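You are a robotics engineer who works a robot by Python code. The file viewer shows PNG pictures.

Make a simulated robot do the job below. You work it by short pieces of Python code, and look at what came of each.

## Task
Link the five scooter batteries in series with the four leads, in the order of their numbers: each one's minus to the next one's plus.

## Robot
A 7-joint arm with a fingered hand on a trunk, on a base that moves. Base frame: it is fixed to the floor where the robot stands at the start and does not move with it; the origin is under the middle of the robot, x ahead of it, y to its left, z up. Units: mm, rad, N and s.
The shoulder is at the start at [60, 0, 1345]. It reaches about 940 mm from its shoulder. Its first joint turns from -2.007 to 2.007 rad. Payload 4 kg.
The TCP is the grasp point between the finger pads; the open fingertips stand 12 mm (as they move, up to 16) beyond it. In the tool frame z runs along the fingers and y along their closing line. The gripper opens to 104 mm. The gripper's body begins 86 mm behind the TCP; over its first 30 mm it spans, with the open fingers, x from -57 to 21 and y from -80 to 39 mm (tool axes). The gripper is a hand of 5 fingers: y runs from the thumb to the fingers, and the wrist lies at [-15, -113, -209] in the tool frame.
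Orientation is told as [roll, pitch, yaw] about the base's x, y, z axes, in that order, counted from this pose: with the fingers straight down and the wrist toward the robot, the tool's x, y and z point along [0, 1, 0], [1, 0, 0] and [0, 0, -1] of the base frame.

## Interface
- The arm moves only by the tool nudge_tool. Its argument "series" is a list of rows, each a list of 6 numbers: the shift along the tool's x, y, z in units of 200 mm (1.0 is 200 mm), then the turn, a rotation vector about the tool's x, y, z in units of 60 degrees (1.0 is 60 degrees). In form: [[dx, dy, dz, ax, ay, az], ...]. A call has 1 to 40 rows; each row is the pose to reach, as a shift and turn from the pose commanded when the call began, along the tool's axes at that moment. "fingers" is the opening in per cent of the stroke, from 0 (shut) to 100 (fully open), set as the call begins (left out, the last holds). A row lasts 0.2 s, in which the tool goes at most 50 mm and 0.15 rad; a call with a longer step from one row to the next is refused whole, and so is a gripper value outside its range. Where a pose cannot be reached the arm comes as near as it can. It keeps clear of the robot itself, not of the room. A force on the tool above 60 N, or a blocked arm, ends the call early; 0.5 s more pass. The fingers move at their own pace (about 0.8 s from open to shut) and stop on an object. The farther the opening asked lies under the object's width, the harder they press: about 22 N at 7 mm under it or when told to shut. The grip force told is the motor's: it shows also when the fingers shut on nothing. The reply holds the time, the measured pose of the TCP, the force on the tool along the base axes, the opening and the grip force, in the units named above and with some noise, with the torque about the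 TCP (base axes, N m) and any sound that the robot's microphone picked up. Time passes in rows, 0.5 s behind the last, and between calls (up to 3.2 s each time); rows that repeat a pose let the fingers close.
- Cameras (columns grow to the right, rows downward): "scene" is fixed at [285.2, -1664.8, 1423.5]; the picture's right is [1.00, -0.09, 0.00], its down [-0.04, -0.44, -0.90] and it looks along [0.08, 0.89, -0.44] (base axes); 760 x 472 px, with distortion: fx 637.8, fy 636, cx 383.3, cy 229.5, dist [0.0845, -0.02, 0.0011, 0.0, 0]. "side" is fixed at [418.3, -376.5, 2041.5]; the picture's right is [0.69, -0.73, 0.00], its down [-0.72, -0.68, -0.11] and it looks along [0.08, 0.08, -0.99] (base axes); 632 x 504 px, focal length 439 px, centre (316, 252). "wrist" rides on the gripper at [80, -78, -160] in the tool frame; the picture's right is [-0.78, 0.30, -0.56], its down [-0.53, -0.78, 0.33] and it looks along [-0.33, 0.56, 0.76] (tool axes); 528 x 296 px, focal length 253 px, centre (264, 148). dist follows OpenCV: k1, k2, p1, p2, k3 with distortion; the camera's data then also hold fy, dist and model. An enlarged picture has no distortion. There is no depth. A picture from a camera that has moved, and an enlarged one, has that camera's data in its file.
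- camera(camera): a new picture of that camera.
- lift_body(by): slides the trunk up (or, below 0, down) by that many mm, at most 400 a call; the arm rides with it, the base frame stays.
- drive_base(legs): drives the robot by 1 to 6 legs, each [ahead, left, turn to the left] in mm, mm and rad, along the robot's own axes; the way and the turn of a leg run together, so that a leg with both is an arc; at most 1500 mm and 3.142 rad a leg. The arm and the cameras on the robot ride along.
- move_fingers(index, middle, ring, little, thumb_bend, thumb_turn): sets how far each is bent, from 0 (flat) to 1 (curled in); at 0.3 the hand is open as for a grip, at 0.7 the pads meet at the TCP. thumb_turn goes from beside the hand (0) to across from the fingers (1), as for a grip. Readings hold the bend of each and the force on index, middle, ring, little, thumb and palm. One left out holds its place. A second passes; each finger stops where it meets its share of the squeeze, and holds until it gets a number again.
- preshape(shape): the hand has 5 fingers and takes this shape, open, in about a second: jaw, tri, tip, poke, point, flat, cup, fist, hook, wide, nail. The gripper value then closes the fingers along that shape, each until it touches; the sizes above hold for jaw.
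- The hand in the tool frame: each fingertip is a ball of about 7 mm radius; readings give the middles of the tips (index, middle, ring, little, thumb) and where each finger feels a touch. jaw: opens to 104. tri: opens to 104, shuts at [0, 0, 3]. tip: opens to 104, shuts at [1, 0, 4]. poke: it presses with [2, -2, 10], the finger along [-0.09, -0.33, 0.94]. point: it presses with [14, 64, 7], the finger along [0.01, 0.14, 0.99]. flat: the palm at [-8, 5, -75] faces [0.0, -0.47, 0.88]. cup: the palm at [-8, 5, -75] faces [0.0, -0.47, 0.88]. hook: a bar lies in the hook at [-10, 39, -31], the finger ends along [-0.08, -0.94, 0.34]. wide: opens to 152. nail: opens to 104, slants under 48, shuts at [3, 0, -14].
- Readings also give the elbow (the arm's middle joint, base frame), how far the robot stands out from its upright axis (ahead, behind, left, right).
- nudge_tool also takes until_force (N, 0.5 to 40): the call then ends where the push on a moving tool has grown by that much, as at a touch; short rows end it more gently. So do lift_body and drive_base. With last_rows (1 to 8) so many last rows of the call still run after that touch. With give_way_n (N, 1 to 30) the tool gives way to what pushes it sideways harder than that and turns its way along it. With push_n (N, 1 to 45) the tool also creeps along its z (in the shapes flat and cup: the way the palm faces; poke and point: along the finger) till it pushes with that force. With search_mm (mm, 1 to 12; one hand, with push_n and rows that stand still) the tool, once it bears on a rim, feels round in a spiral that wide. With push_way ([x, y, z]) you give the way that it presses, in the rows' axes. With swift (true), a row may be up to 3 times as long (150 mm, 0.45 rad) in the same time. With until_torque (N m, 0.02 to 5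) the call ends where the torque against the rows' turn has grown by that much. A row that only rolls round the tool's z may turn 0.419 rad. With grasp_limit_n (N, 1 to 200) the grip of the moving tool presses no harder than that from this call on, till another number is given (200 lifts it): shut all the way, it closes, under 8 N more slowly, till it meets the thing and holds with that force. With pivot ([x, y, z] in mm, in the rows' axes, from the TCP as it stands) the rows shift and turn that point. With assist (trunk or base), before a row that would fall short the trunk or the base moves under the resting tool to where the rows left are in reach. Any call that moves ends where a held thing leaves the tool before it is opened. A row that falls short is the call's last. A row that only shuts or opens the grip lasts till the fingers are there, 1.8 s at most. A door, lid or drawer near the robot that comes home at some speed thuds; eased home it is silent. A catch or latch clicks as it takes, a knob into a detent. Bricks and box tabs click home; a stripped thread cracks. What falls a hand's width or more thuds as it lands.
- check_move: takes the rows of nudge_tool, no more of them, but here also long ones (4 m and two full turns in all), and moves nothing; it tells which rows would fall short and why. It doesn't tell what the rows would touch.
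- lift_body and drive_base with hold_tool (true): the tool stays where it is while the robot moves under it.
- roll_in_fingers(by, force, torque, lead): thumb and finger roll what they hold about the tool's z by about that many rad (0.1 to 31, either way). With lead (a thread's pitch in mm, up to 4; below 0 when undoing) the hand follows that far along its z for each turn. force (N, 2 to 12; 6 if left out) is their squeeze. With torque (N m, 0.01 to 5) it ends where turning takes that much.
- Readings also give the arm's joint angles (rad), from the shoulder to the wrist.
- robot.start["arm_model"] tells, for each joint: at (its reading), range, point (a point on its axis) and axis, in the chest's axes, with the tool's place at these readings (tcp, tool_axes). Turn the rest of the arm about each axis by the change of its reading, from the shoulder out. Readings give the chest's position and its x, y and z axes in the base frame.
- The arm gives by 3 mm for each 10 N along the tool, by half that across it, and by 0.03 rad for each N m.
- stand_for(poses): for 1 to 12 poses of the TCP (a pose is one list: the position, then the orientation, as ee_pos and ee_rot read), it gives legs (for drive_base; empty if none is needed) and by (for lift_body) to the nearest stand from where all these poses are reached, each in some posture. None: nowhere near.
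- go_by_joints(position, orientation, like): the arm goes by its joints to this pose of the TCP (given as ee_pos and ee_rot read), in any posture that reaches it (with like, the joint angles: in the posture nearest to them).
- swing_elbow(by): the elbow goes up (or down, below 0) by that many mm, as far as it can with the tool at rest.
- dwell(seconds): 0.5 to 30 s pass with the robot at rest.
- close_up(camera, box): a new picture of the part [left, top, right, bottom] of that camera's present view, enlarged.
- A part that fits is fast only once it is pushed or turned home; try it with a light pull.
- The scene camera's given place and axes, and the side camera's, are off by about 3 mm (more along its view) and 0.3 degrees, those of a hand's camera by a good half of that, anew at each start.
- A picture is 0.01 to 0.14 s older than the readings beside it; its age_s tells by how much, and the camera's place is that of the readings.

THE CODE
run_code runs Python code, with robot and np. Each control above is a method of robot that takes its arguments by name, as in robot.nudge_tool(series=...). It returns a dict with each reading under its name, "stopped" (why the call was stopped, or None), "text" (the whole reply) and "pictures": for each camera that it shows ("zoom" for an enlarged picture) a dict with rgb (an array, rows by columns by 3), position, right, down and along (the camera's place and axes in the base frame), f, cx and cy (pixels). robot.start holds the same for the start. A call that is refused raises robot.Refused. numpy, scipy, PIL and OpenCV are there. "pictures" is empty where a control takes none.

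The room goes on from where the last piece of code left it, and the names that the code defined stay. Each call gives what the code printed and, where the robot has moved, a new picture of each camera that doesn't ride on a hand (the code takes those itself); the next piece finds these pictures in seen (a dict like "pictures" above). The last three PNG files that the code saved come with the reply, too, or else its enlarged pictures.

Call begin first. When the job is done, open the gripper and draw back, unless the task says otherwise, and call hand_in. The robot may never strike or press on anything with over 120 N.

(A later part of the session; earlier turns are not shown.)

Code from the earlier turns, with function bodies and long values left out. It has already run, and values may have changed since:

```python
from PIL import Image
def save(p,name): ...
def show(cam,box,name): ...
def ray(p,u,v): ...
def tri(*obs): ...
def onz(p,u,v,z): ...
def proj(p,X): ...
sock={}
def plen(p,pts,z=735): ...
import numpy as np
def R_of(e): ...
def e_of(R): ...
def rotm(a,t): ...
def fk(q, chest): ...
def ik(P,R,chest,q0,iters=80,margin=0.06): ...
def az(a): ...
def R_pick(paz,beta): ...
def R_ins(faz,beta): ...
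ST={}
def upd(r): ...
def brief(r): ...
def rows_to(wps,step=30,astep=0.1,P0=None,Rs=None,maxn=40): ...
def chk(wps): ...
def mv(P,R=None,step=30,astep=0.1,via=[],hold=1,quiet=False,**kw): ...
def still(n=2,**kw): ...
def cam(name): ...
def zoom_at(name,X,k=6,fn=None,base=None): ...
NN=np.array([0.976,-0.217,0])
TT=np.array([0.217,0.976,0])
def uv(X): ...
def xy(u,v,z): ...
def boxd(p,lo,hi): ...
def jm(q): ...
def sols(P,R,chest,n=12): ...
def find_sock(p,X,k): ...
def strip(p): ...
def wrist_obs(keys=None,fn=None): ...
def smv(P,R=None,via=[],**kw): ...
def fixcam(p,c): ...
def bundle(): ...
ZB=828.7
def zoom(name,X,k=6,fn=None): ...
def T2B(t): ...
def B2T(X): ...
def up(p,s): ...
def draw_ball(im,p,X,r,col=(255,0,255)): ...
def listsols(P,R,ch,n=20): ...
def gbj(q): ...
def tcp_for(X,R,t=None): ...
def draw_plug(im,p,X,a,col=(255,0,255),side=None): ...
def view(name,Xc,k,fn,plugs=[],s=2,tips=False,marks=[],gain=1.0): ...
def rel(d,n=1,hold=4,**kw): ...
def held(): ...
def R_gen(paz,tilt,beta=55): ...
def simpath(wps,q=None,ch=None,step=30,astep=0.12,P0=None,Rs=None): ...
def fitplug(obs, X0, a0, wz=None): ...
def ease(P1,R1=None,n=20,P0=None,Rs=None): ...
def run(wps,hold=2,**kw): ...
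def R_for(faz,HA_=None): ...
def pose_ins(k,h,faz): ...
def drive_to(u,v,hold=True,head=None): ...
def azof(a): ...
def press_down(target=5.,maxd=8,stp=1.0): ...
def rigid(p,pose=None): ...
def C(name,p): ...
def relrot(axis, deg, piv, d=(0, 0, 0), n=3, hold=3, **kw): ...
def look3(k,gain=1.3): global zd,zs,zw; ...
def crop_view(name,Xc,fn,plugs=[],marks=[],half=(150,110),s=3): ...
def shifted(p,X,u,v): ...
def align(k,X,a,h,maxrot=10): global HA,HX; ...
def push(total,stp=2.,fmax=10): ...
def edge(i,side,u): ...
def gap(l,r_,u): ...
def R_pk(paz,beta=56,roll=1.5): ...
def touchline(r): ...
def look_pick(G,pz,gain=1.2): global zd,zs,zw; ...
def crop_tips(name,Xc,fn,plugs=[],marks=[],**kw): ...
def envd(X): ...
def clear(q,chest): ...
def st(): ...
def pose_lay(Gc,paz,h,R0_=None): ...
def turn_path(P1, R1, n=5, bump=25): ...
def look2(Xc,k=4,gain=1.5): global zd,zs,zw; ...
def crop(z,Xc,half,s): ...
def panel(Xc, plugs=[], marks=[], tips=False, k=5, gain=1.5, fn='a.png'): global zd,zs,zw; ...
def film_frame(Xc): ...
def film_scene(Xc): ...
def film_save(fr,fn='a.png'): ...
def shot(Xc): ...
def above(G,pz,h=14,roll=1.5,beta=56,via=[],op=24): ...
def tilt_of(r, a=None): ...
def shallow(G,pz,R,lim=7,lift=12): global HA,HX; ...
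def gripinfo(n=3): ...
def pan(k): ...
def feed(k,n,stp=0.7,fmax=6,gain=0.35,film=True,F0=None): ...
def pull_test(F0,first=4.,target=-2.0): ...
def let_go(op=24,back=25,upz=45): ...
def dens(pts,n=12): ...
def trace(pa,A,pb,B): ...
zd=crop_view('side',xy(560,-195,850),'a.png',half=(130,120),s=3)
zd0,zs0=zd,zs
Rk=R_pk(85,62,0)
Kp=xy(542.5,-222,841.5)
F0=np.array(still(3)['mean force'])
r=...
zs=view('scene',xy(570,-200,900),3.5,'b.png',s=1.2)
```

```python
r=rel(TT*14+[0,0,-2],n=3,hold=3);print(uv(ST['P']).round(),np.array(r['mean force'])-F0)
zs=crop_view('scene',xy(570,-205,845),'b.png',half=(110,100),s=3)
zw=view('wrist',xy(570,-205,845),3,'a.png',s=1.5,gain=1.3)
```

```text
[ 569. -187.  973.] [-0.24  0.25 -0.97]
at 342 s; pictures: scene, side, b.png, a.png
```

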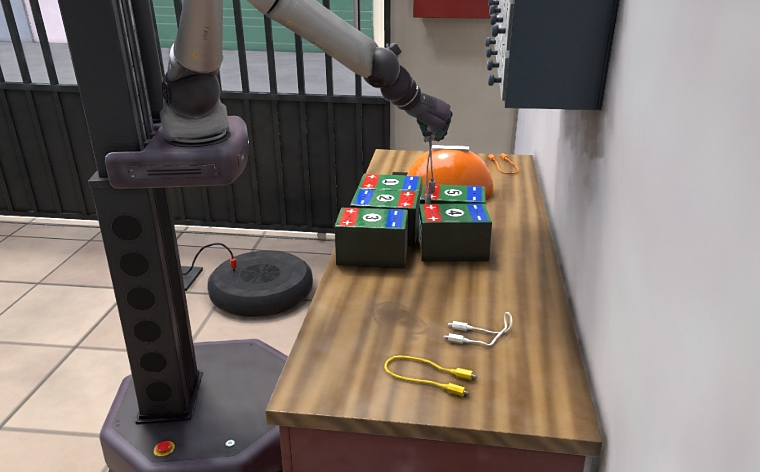

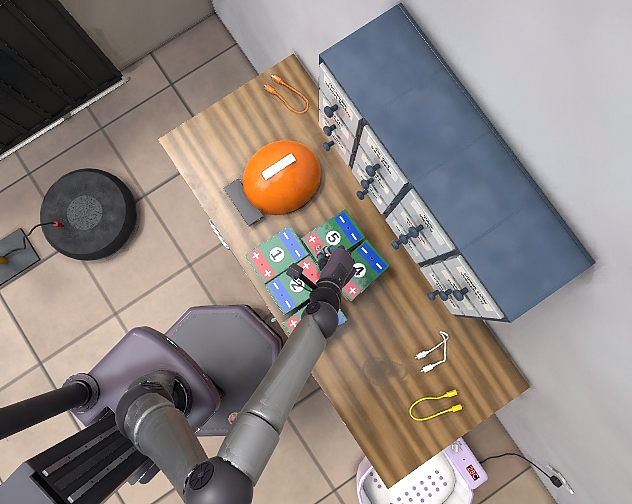

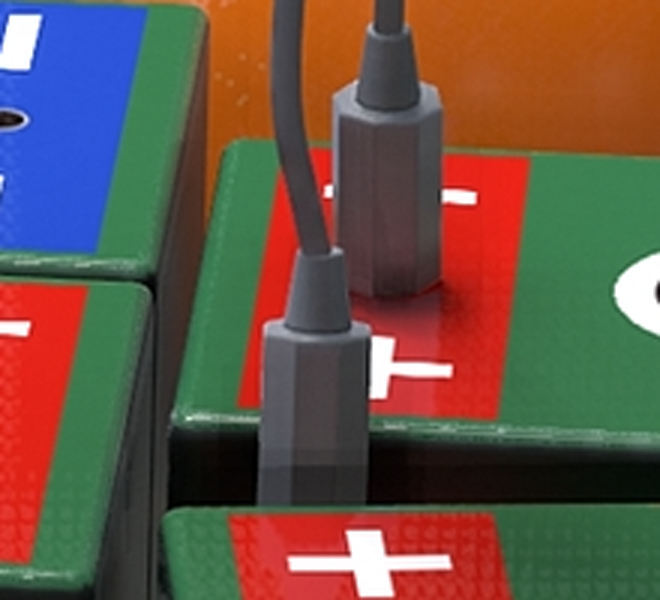

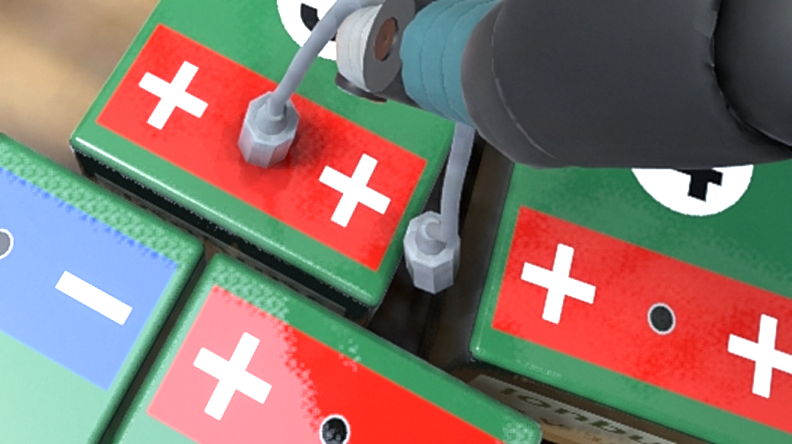

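```python
for T in [xy(535,-185,955),xy(500,-180,920),xy(482,-178,880),xy(476,-177,846)]:
    r=rel(T-ST['P'],n=4,hold=2);F=np.array(r.get('mean force',r['contact_force']))-F0
    print(uv(ST['P']).round(),F,r['stopped'])
    if np.linalg.norm(F)>2.5:break
r=still(4,fingers=30)
r=rel(-TT*10+[0,0,45],n=4,hold=0)
r=rel(-TT*70-NN*30+[0,0,30],n=4,hold=2)
zd=view('side',xy(530,-195,840),6,'a.png',s=1.2)
zs=crop_view('scene',xy(530,-195,850),'b.png',half=(200,110),s=2)
```

```text
[ 535. -186.  955.] [-0.49 -0.06  0.24] None
[ 501. -179.  920.] [-0.59 -0.19  0.66] None
[ 481. -177.  879.] [0.05 0.12 0.32] None
[ 477. -177.  847.] [ 0.8  -0.26  0.72] None
at 352 s; pictures: scene, side, a.png, b.png
```

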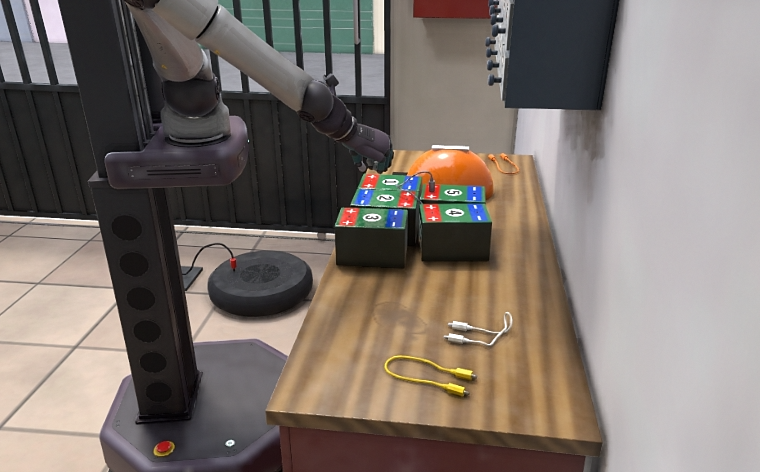

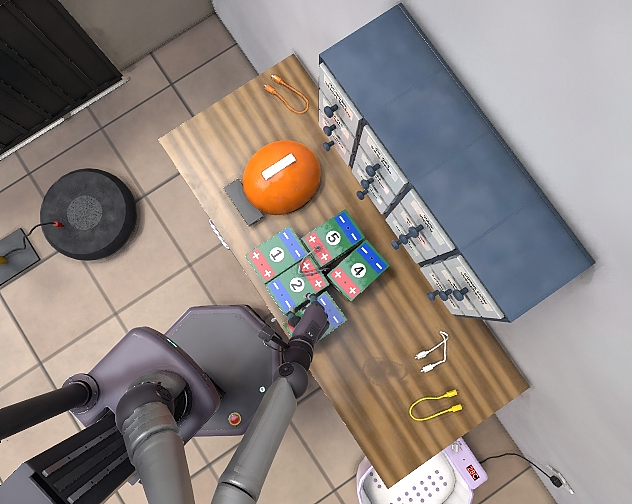

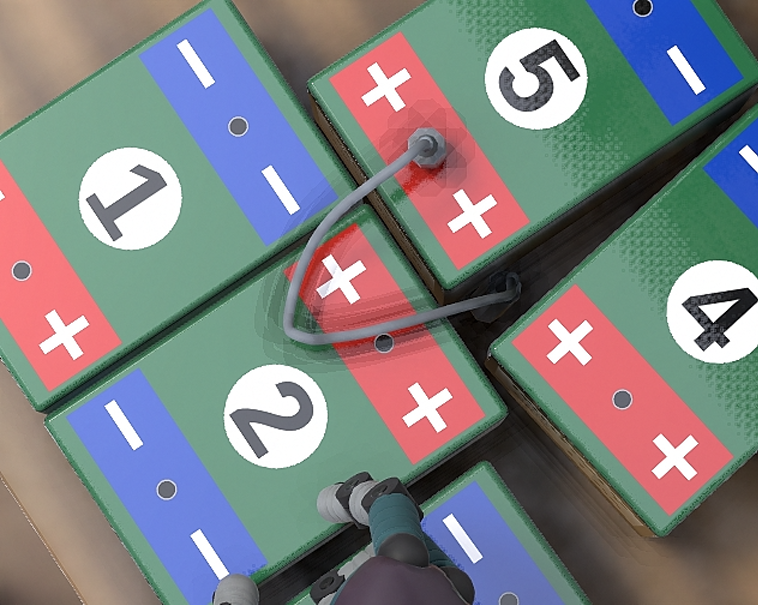

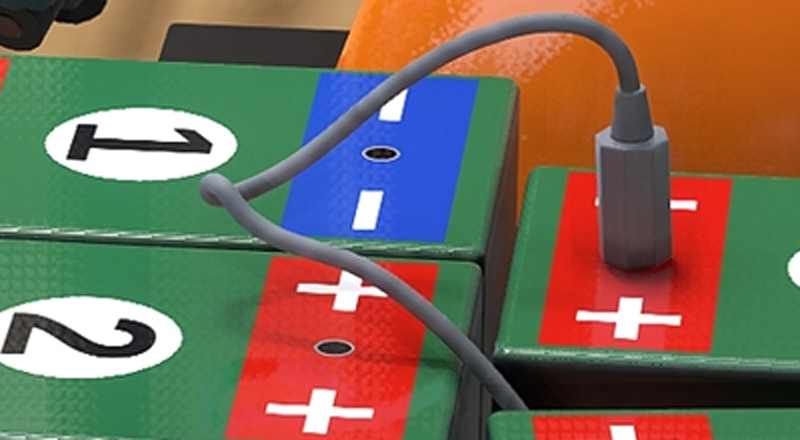

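```python
cab=trace(zd,[(300,338),(340,337),(380,331),(400,324),(420,317),(450,308)],zs,[(213,190),(260,230),(320,255),(380,280),(440,325),(490,375),(520,410)])
Kp=cab[3].copy();dirA=cab[2]-cab[4];print(azof(dirA))
pk=azof(-dirA);Rk=R_pk(pk,80,0)
wps=[(xy(470,-230,930),R_pk((pk+85)/2,70,0)),(tcp_for(Kp+[0,0,45],Rk),Rk),(tcp_for([Kp[0],Kp[1],max(Kp[2]-7,839)],Rk),Rk)]
simpath(wps)
```

```text
(300, 338) [ 493. -191.  853.] 0.1
(340, 337) [ 506. -199.  847.] 0.1
(380, 331) [ 519. -205.  845.] 0.2
(400, 324) [ 527. -207.  843.] 0.1
(420, 317) [ 535. -209.  838.] 0.0
(450, 308) [ 547. -212.  828.] 0.1
154.63631401690662
[ 409. -326.  930.] True [ 0.44  0.31  0.49  2.31  1.39 -0.54 -0.4 ] cl 152
[ 469. -316.  891.] True [ 0.17  0.79  0.48  1.63  2.18 -1.34 -0.33] cl 83
[ 469. -316.  842.] True [ 0.15  0.89  0.44  1.63  2.14 -1.27 -0.26] cl 87
at 352 s; pictures: none, as the robot has not moved
```

```python
Kp=xy(522,-205.5,839.5);Rk=R_pk(-22,85,7)
wps=[(xy(470,-240,930),R_pk(30,75,0)),(tcp_for(Kp+[0,-8,55],Rk),Rk),(tcp_for(Kp,Rk),Rk)]
r=smv(*wps[1],via=wps[:1],step=20,astep=0.1,hold=0,fingers=19)
r=smv(*wps[2],step=8,hold=2);st();print(r['finger forces'])
r=still(8,fingers=0,grasp_limit_n=4);brief(r);print(r['finger forces'])
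panel(Kp,marks=[Kp],tips=True,k=3,gain=1.2,fn='a.png')
```

```text
pos [463.3, -322.4, 897.9] rot [0.09, 0.124, -1.957] F [-0.4, -0.2, -0.1] gap 18.0 ff 0.0 stop None
pos [465.4, -312.4, 843.9] rot [0.09, 0.124, -1.956] F [0.35, -0.31, -0.09] gap 18.0 ff 0.0 stop None
q [ 0.16  0.81  0.37  1.67  2.28 -1.11 -0.46] chest [ -60.2 -272.1 1084.3    0. ] clear 97
[0.1, 0.0, 0.1, 0.1, 0.0, 0.1]
pos [465.3, -312.5, 844.1] rot [0.089, 0.124, -1.955] F [-0.01, -0.03, 0.03] gap 0.2 ff 4.1 stop None
[0.0, 0.1, 0.0, 0.1, 0.1, 0.0]
at 362 s; pictures: scene, side, a.png
```

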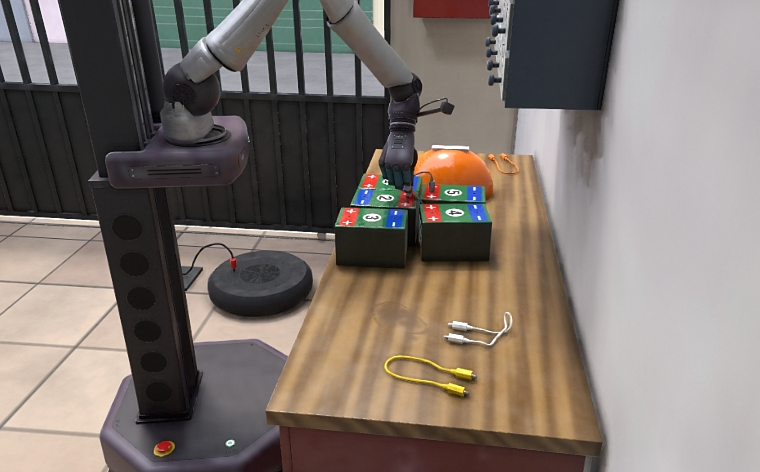

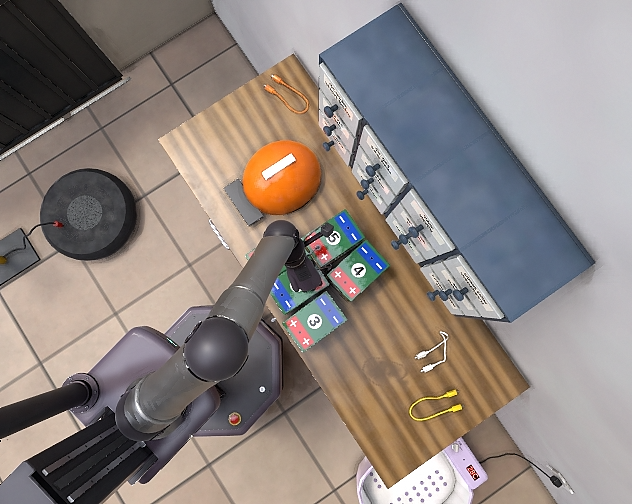

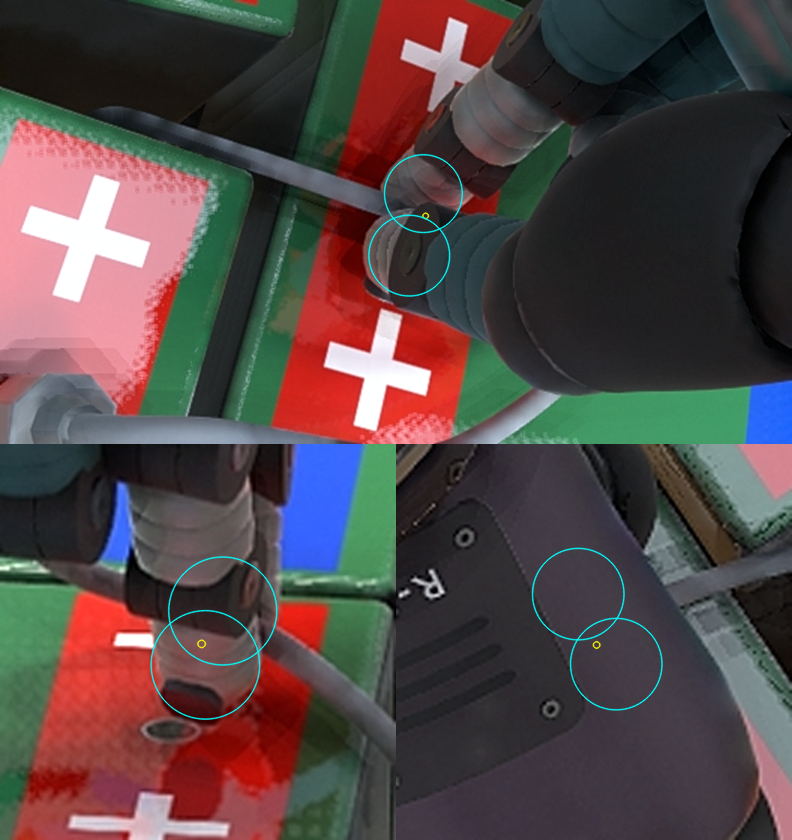

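```python
F0=np.array(still(3)['mean force'])
wps=[(xy(535,-212,875),R_pk(-5,85,4)),(xy(548,-216,915),R_pk(15,82,0)),(xy(556,-218,950),R_pk(35,80,0)),(xy(560,-218,972),R_pk(45,80,0))]
simpath(wps+[(xy(615,-255,965),R_pk(45,80,0))])
for P,R in wps:
    r=smv(P,R,step=12,hold=3,quiet=True);F=np.array(r.get('mean force',r['contact_force']))-F0
    print(uv(ST['P']).round(),F,r['stopped'])
    if np.linalg.norm(F)>1.8:break
st()
zs=crop_view('scene',xy(570,-215,890),'b.png',half=(200,225),s=1.6)
zw=view('wrist',xy(570,-215,860),2.5,'a.png',s=1.5,gain=1.3)
```

```text
[ 476. -323.  875.] True [ 0.18  0.73  0.38  1.73  2.14 -1.07 -0.67] cl 96
[ 488. -330.  915.] True [ 0.21  0.59  0.39  1.86  1.94 -0.9  -0.82] cl 95
[ 495. -333.  950.] True [ 0.36  0.46  0.43  1.94  1.86 -0.63 -1.1 ] cl 109
[ 499. -334.  972.] True [ 0.46  0.4   0.48  1.95  1.94 -0.51 -1.36] cl 132
[ 545. -382.  965.] True [ 0.53  0.54  0.47  1.78  1.97 -0.5  -1.52] cl 83
[ 534. -212.  875.] [ 0.28  0.01 -0.47] None
[ 548. -216.  916.] [ 0.16 -0.14 -0.44] None
[ 557. -217.  948.] [ 0.22  0.07 -0.29] None
[ 558. -218.  972.] [ 0.45  0.31 -0.58] None
q [ 0.46  0.4   0.5   1.95  1.94 -0.53 -1.36] chest [ -60.4 -272.  1083.4    0. ] clear 140
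at 370 s; pictures: scene, side, b.png, a.png
```

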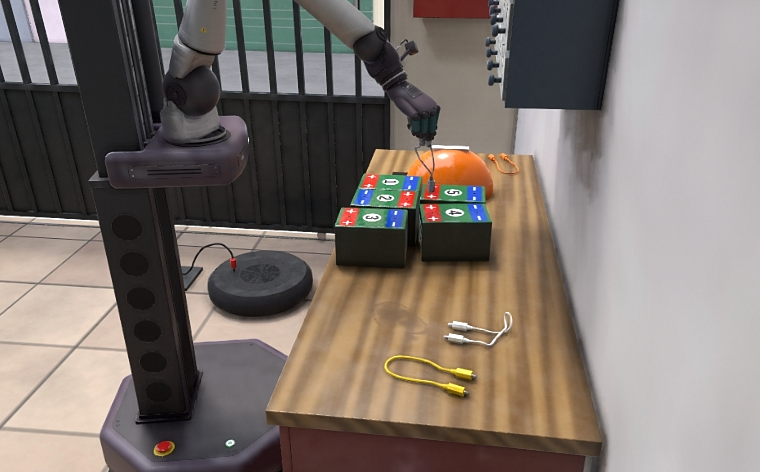

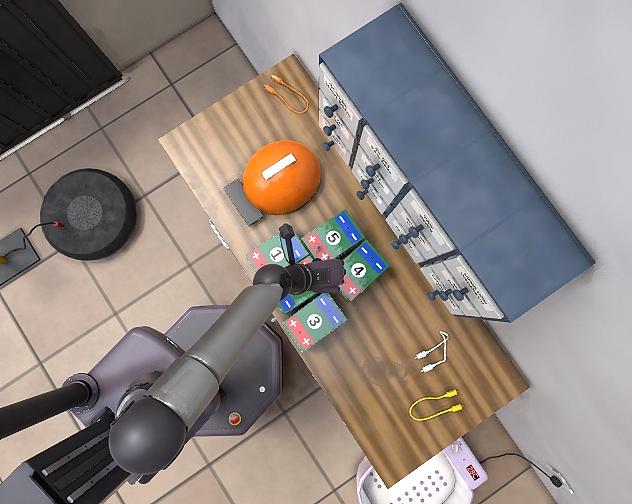

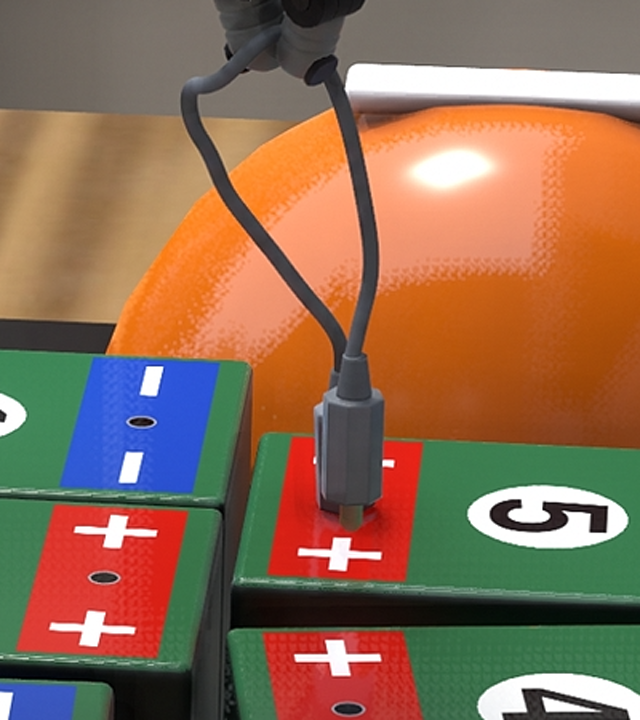

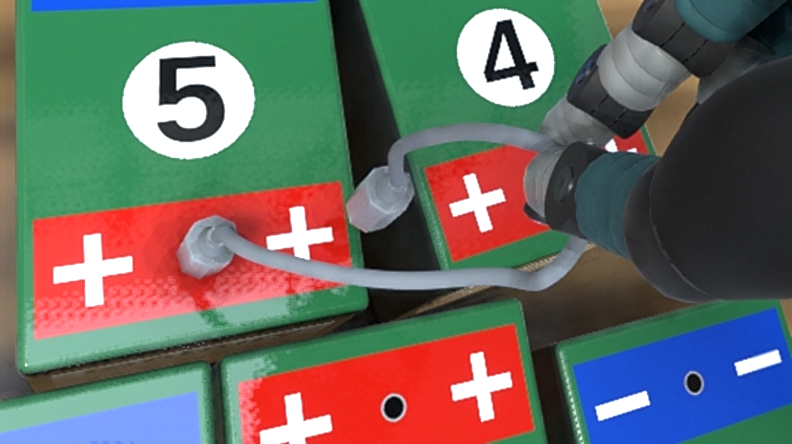

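```python
Bt,e=tri((zs,354,358),(zw,396,178));print(uv(Bt),e)
off=Bt+[0,0,-45]-ST['P'];print(off)
Tp=xy(638,-252,ZB)
Rr=ST['R'].copy()
P1=Tp-off+[0,0,5];print(uv(P1),np.linalg.norm(P1-(sock['5+']+[0,0,36])))
r=smv(P1,Rr,step=8,hold=4);print(np.array(r['mean force'])-F0)
zs=crop_view('scene',Tp+[0,0,30],'b.png',half=(200,160),s=1.6,marks=[Tp])
zw=view('wrist',Tp,2.5,'a.png',s=1.5,gain=1.3,marks=[Tp])
```

```text
[ 576.91 -203.75  886.59] [0.0, 0.0]
[  21.93   10.14 -130.61]
[ 618.58 -266.57  964.31] 154.60660862899644
pos [547.2, -393.0, 963.1] rot [0.173, 0.002, -0.792] F [-0.57, 5.48, -4.59] gap 0.2 ff 4.5 stop None
[-0.46  5.38 -4.98]
at 376 s; pictures: scene, side, b.png, a.png
```

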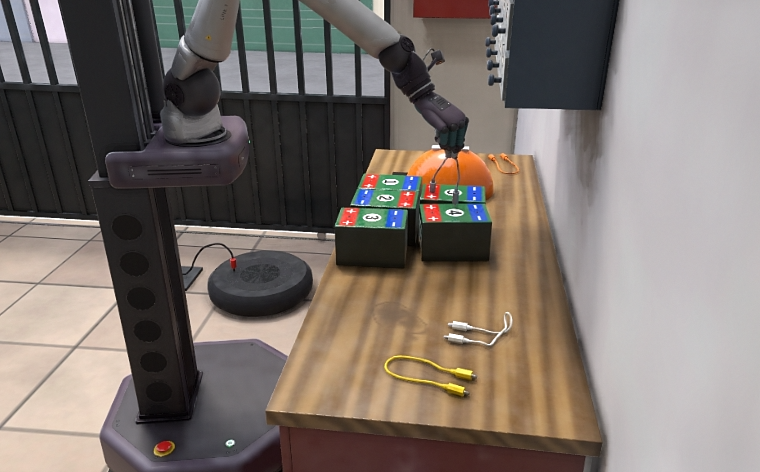

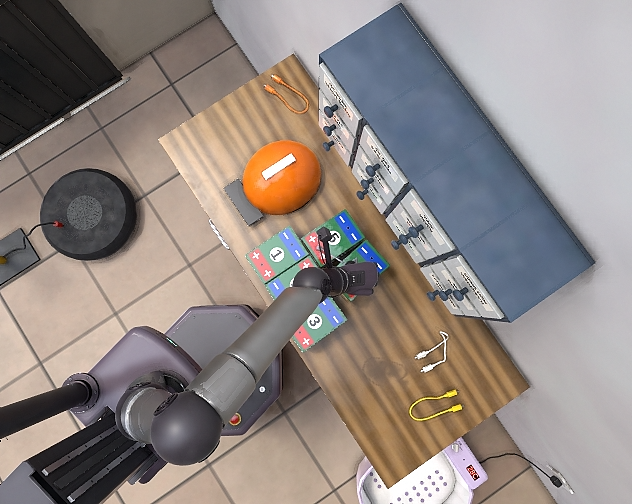

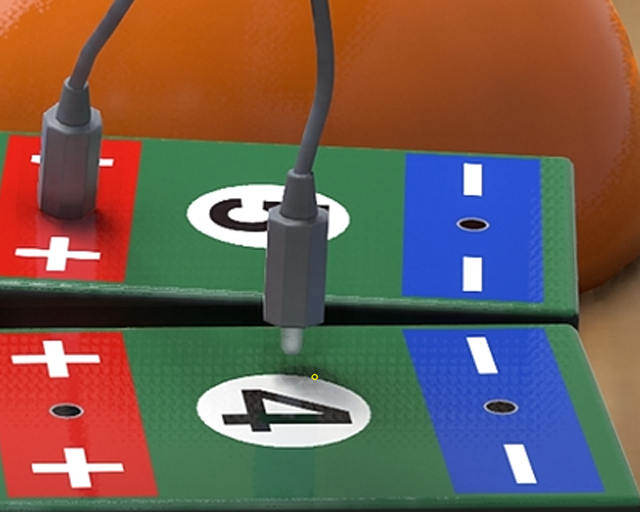

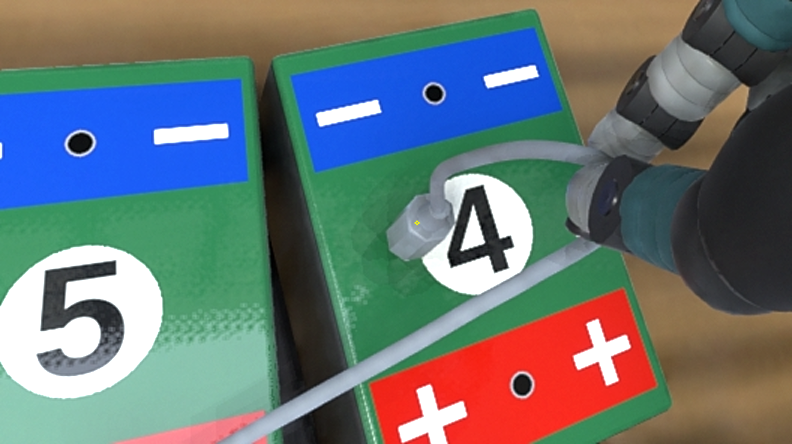

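```python
for T in [xy(620,-262,952),xy(602,-275,936),xy(572,-284,910),xy(545,-287,875),xy(532,-286,850)]:
    r=smv(T,Rr,step=8,hold=2,quiet=True);F=np.array(r.get('mean force',r['contact_force']))-F0
    print(uv(ST['P']).round(),F,r['stopped'])
    if np.linalg.norm(F)>3:break
zd=view('side',xy(600,-250,840),6,'a.png',s=1.1)
zs=crop_view('scene',xy(600,-250,850),'b.png',half=(230,140),s=1.6)
```

```text
[ 620. -265.  954.] [-0.21  0.68 -1.46] None
[ 601. -274.  936.] [ 0.06 -0.2  -0.71] None
[ 572. -283.  909.] [ 0.13  0.15 -0.75] None
[ 546. -287.  875.] [ 0.94  1.49 -0.26] None
[ 532. -284.  851.] [2.08 3.03 1.05] None
at 385 s; pictures: scene, side, a.png, b.png
```

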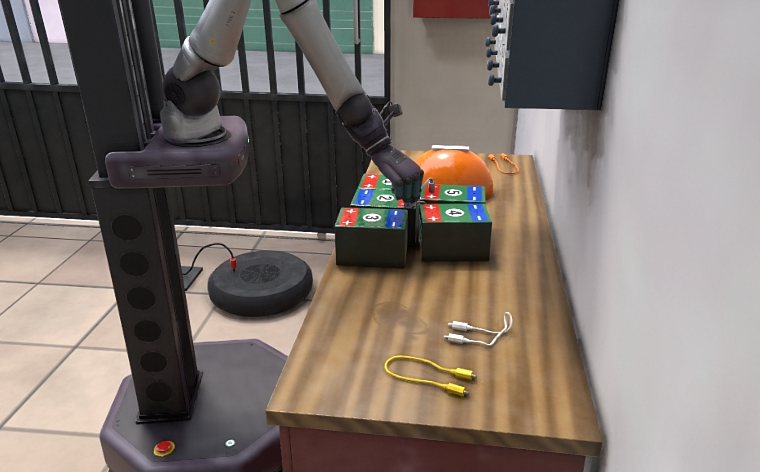

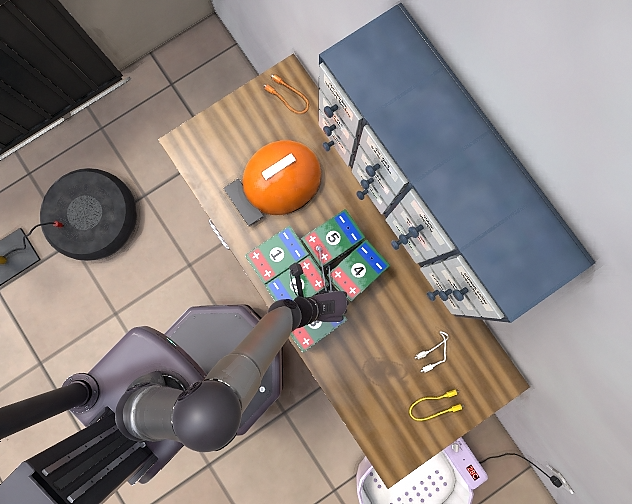

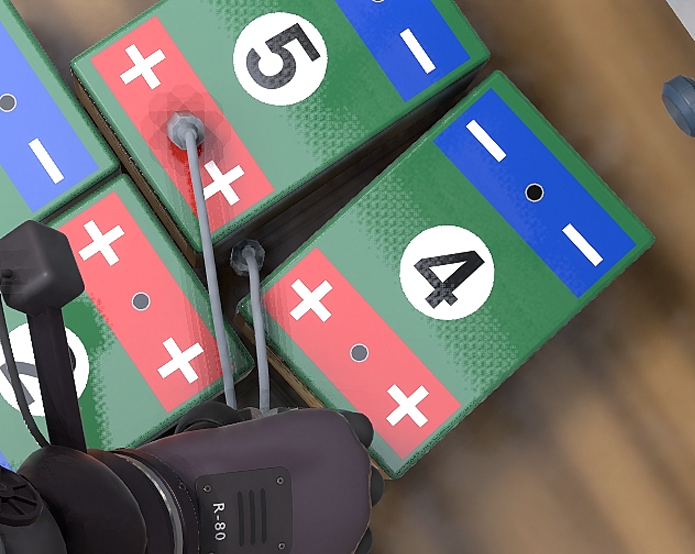

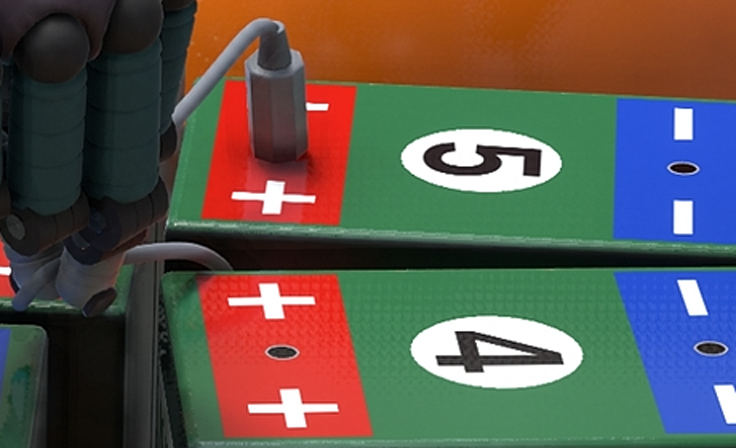

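```python
def go_steps(wps,lim=2.5,step=10):
    for P,R in wps:
        r=smv(P,R,step=step,astep=0.08,hold=3,quiet=True);F=np.array(r.get('mean force',r['contact_force']))-F0
        print(uv(ST['P']).round(),F,r['stopped'])
        if np.linalg.norm(F)>lim: return False
    return True
Rb=R_pk(0,62,0)
wps=[(xy(548,-245,890),Rr),(xy(552,-228,940),Rr),(xy(556,-225,968),Rr),(xy(580,-238,966),R_pk(20,68,0)),(xy(596,-246,962),Rb)]
simpath(wps)
go_steps(wps);st()
zd=view('side',xy(620,-250,840),6,'a.png',s=1.1)
zs=crop_view('scene',xy(610,-250,880),'b.png',half=(230,200),s=1.4)
```

```text
[ 482. -358.  890.] True [ 0.36  0.55  0.29  2.03  1.42 -0.4  -0.85] cl 115
[ 489. -342.  940.] True [ 0.37  0.43  0.35  2.    1.79 -0.44 -1.2 ] cl 147
[ 494. -340.  968.] True [ 0.41  0.39  0.41  1.96  1.95 -0.48 -1.37] cl 141
[ 514. -358.  966.] True [ 0.27  0.43  0.28  1.94  1.81 -0.59 -0.74] cl 109
[ 528. -369.  962.] True [ 0.16  0.52  0.24  1.85  1.84 -0.81 -0.4 ] cl 83
[ 547. -245.  891.] [ 0.13 -0.62 -0.38] None
[ 552. -228.  939.] [ 0.73 -0.18 -0.16] None
[ 556. -224.  967.] [ 0.03 -0.06 -0.43] None
[ 581. -240.  967.] [-0.19 -0.1  -0.14] None
[ 594. -245.  961.] [-0.1  -0.06 -0.36] None
q [ 0.17  0.52  0.27  1.86  1.84 -0.82 -0.39] chest [ -60.2 -271.9 1083.1    0. ] clear 85
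at 395 s; pictures: scene, side, a.png, b.png
```

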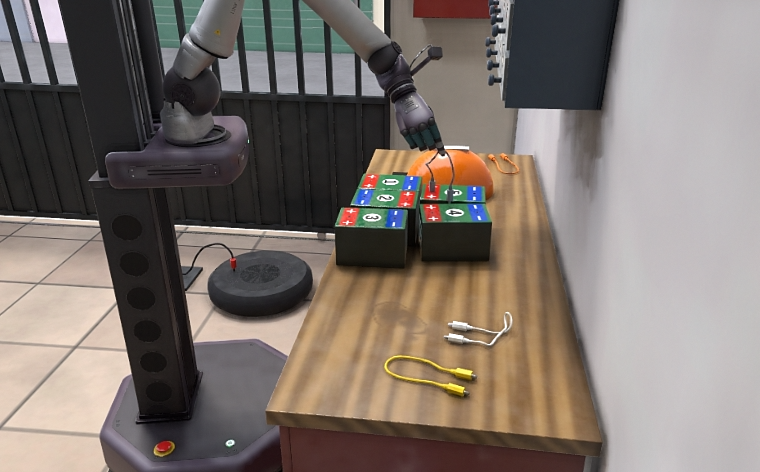

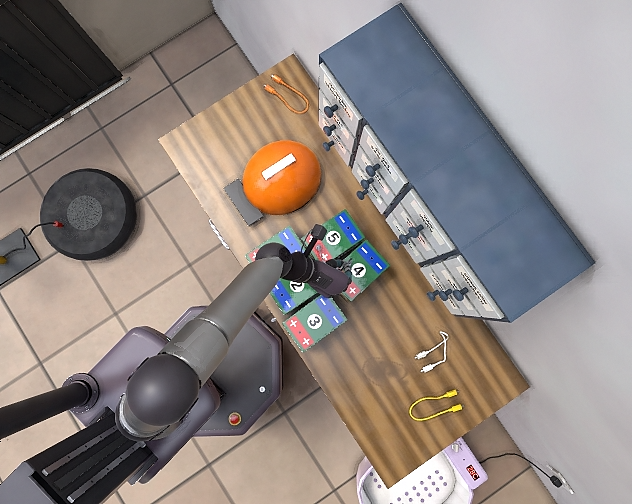

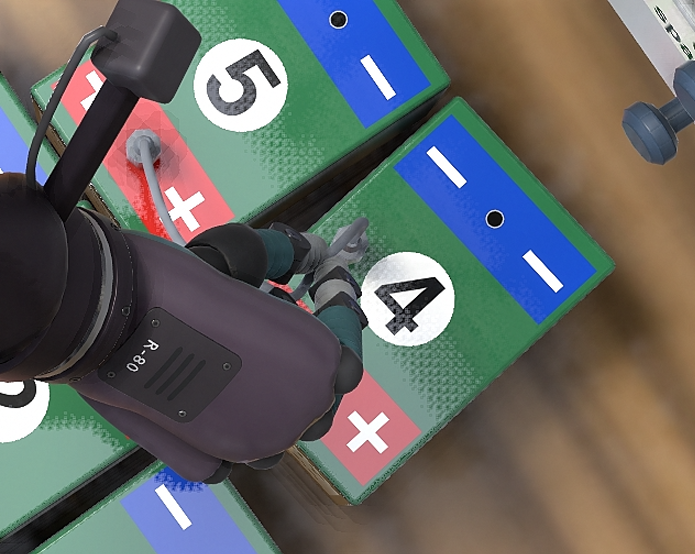

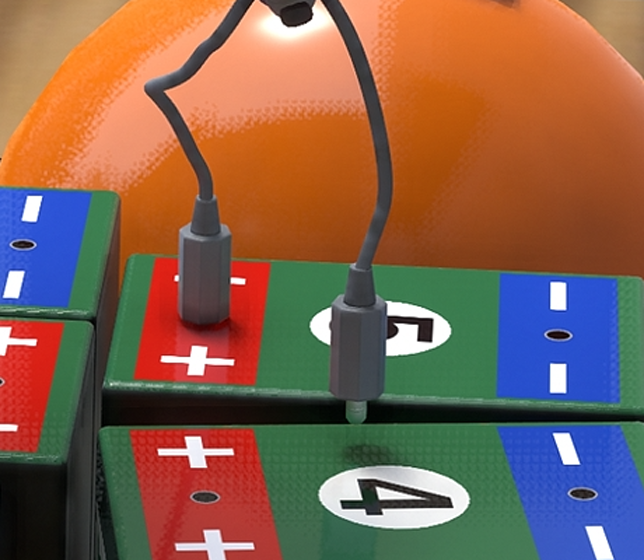

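```python
def top_frame(Xc,half=(150,130)):
    z=crop(zoom('side',Xc,6),Xc,half,1);return np.asarray(z['rgb']).astype(np.uint8)
fr=[]
for T in [xy(600,-262,955),xy(596,-268,942),xy(585,-272,925)]:
    ok=go_steps([(T,Rb)]);fr.append(top_frame(xy(625,-262,835)))
Image.fromarray(np.hstack(fr)).save('a.png')
zs=crop_view('scene',xy(610,-250,870),'b.png',half=(230,170),s=1.2)
```

```text
[ 599. -262.  955.] [ 0.26 -0.02 -0.75] None
[ 596. -267.  943.] [ 0.18  0.14 -0.59] None
[ 585. -273.  924.] [ 0.35 -0.51 -0.57] None
at 403 s; pictures: scene, side, a.png, b.png
```

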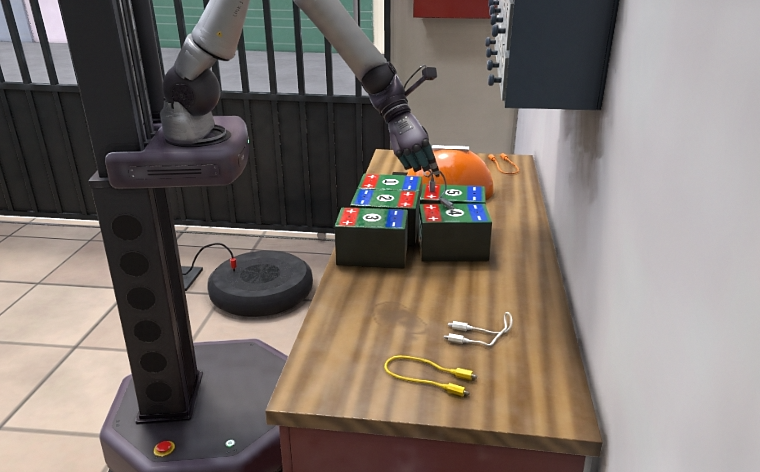

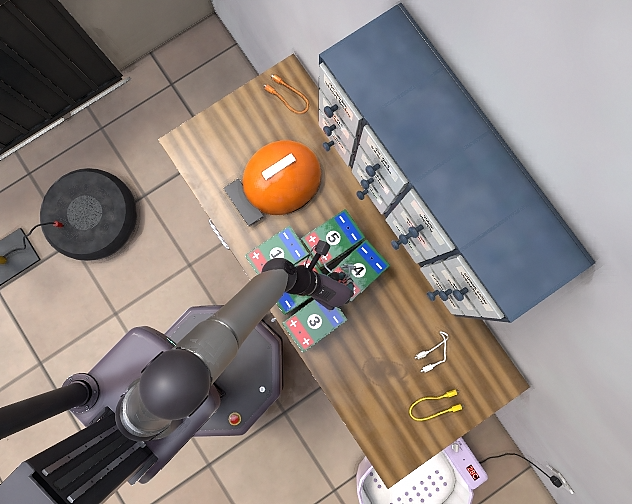

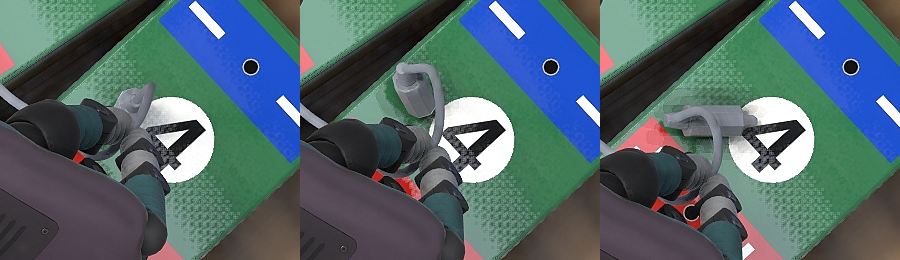

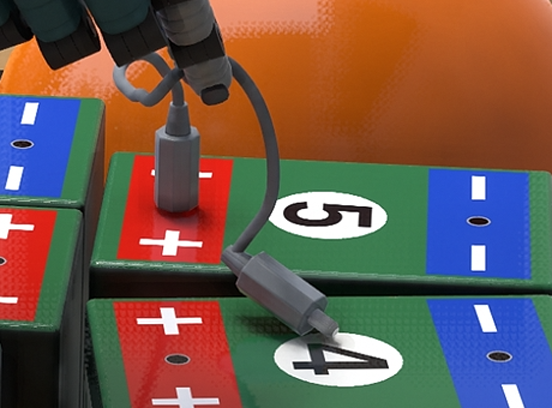

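```python
fr=[]
for T in [xy(565,-280,912),xy(548,-278,895),xy(540,-272,878)]:
    ok=go_steps([(T,Rb)]);fr.append(top_frame(xy(615,-262,835)))
    if not ok:break
Image.fromarray(np.hstack(fr)).save('a.png')
zs=crop_view('scene',xy(600,-250,860),'b.png',half=(230,170),s=1.2)
```

```text
[ 564. -280.  912.] [-0.18  0.06 -0.25] None
[ 548. -278.  896.] [ 0.3  -0.07 -0.56] None
[ 539. -272.  877.] [-0.28 -0.07 -0.51] None
at 408 s; pictures: scene, side, a.png, b.png
```

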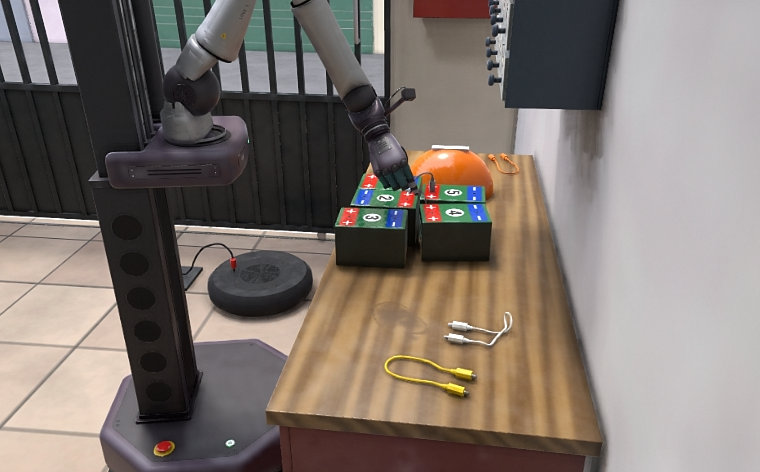

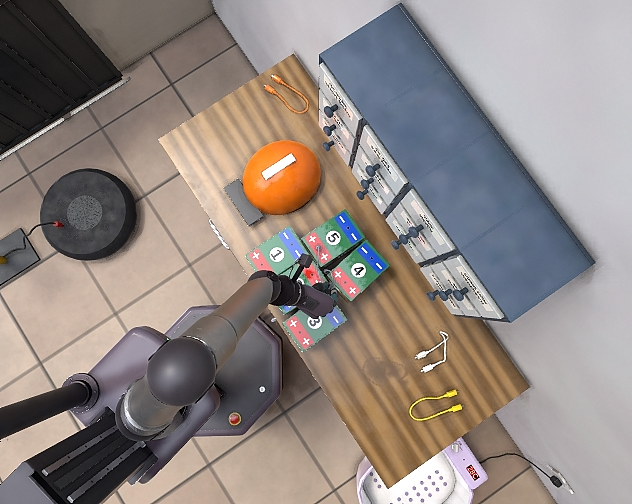

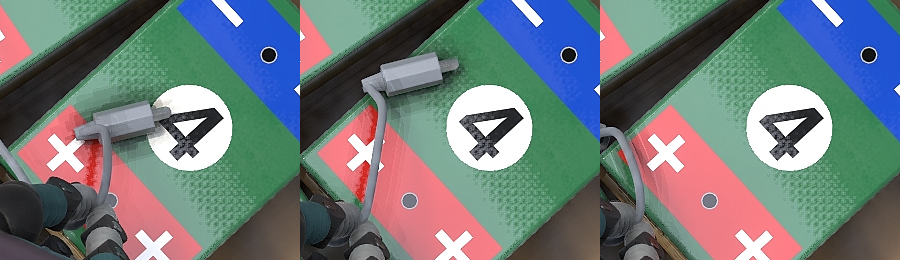

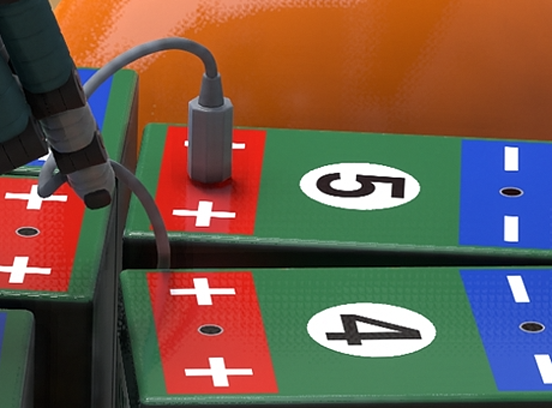

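```python
Rc2=R_pk(-45,62,0)
wps=[(xy(550,-240,915),Rb),(xy(555,-226,966),Rb),(xy(580,-245,966),R_pk(-25,62,0)),(xy(598,-268,958),Rc2)]
simpath(wps+[(xy(560,-295,860),Rc2)])
ok=go_steps(wps);st()
fr=[top_frame(xy(615,-262,835))]
if ok:
  for T in [xy(596,-277,945),xy(582,-286,925)]:
    ok=go_steps([(T,Rc2)]);fr.append(top_frame(xy(615,-262,835)))
    if not ok:break
Image.fromarray(np.hstack(fr)).save('a.png')
zs=crop_view('scene',xy(600,-250,870),'b.png',half=(230,170),s=1.2)
```

```text
[ 485. -354.  915.] True [ 0.11  0.55  0.23  2.01  1.68 -0.79 -0.13] cl 124
[ 493. -341.  966.] True [ 0.12  0.44  0.28  1.97  1.85 -0.85 -0.33] cl 124
[ 513. -365.  966.] True [ 0.07  0.61  0.26  1.68  2.09 -1.18 -0.23] cl 62
[ 525. -391.  958.] True [ 0.07  0.77  0.22  1.42  2.24 -1.41 -0.14] cl 16
[ 483. -409.  860.] True [ 0.08  0.87  0.17  1.61  2.17 -1.2   0.05] cl 29
[ 550. -238.  915.] [ 0.03 -0.05 -0.1 ] None
[ 556. -226.  967.] [-0.09  0.07 -0.61] None
[ 577. -245.  966.] [ 0.1  -0.05 -0.43] None
[ 600. -267.  958.] [ 0.18  0.41 -0.68] None
q [ 0.07  0.78  0.23  1.42  2.24 -1.42 -0.13] chest [ -58.7 -271.4 1083.7    0. ] clear 15
[ 596. -278.  945.] [-0.02  0.12 -0.91] None
[ 580. -286.  926.] [-0.11 -0.18 -0.35] None
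at 423 s; pictures: scene, side, a.png, b.png
```

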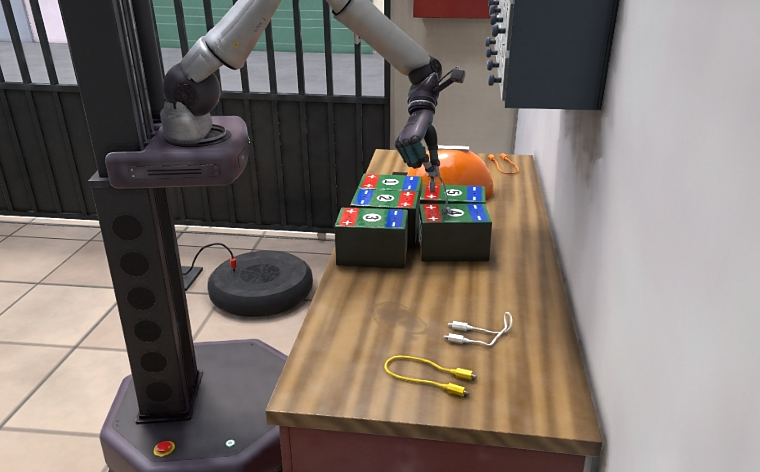

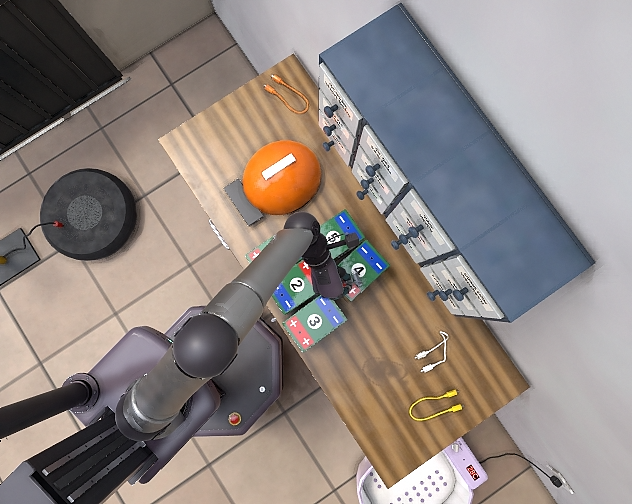

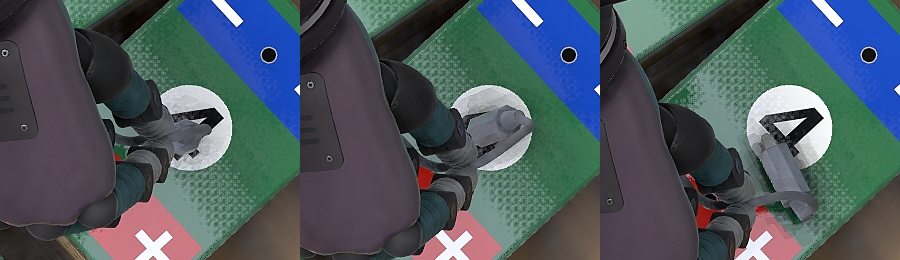

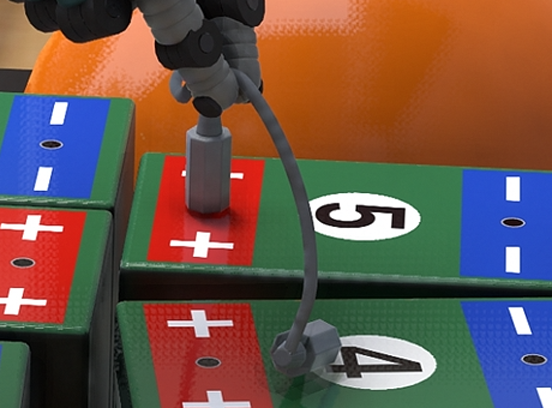

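```python
fr=[]
for T in [xy(562,-280,914),xy(546,-274,896)]:
    ok=go_steps([(T,Rc2)]);fr.append(top_frame(xy(605,-280,835)))
    if not ok:break
Image.fromarray(np.hstack(fr)).save('a.png')
```

```text
[ 563. -281.  913.] [-0.3   0.14 -0.43] None
[ 545. -273.  896.] [ 0.16 -0.2  -0.07] None
at 426 s; pictures: scene, side, a.png
```

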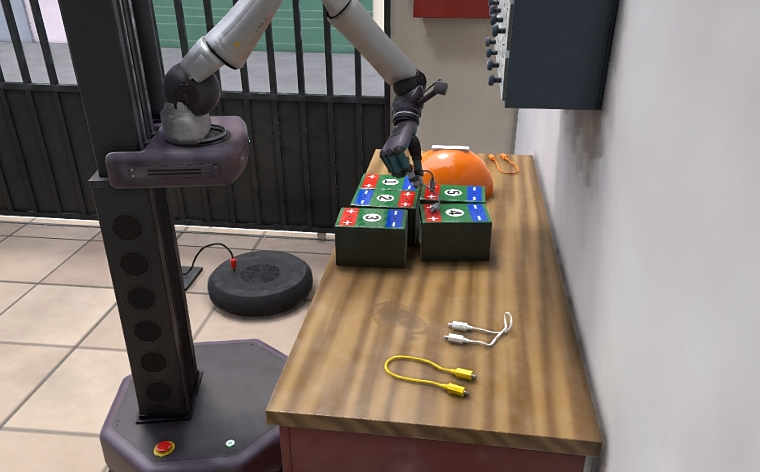

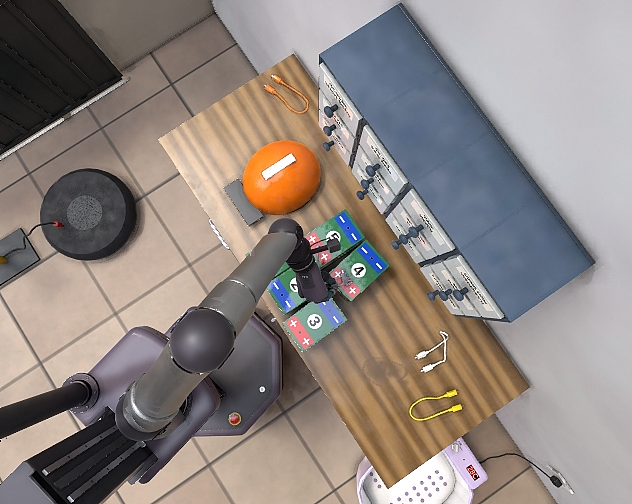

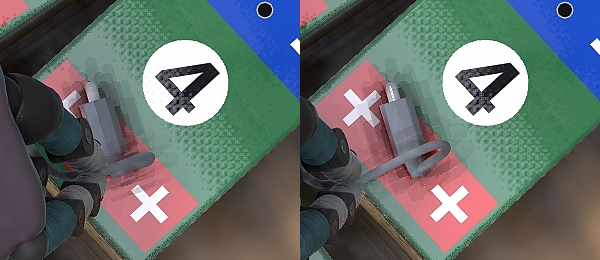

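```python
fr=[]
for T in [xy(542,-268,880),xy(536,-262,866)]:
    ok=go_steps([(T,Rc2)]);fr.append(top_frame(xy(605,-280,835)))
r=still(4,fingers=14);fr.append(top_frame(xy(605,-280,835)))
Image.fromarray(np.hstack(fr)).save('a.png')
zs=crop_view('scene',xy(580,-250,860),'b.png',half=(230,170),s=1.2)
```

```text
[ 541. -267.  879.] [ 0.13 -0.13 -0.21] None
[ 536. -262.  867.] [-0.14 -0.07 -0.13] None
at 429 s; pictures: scene, side, a.png, b.png
```

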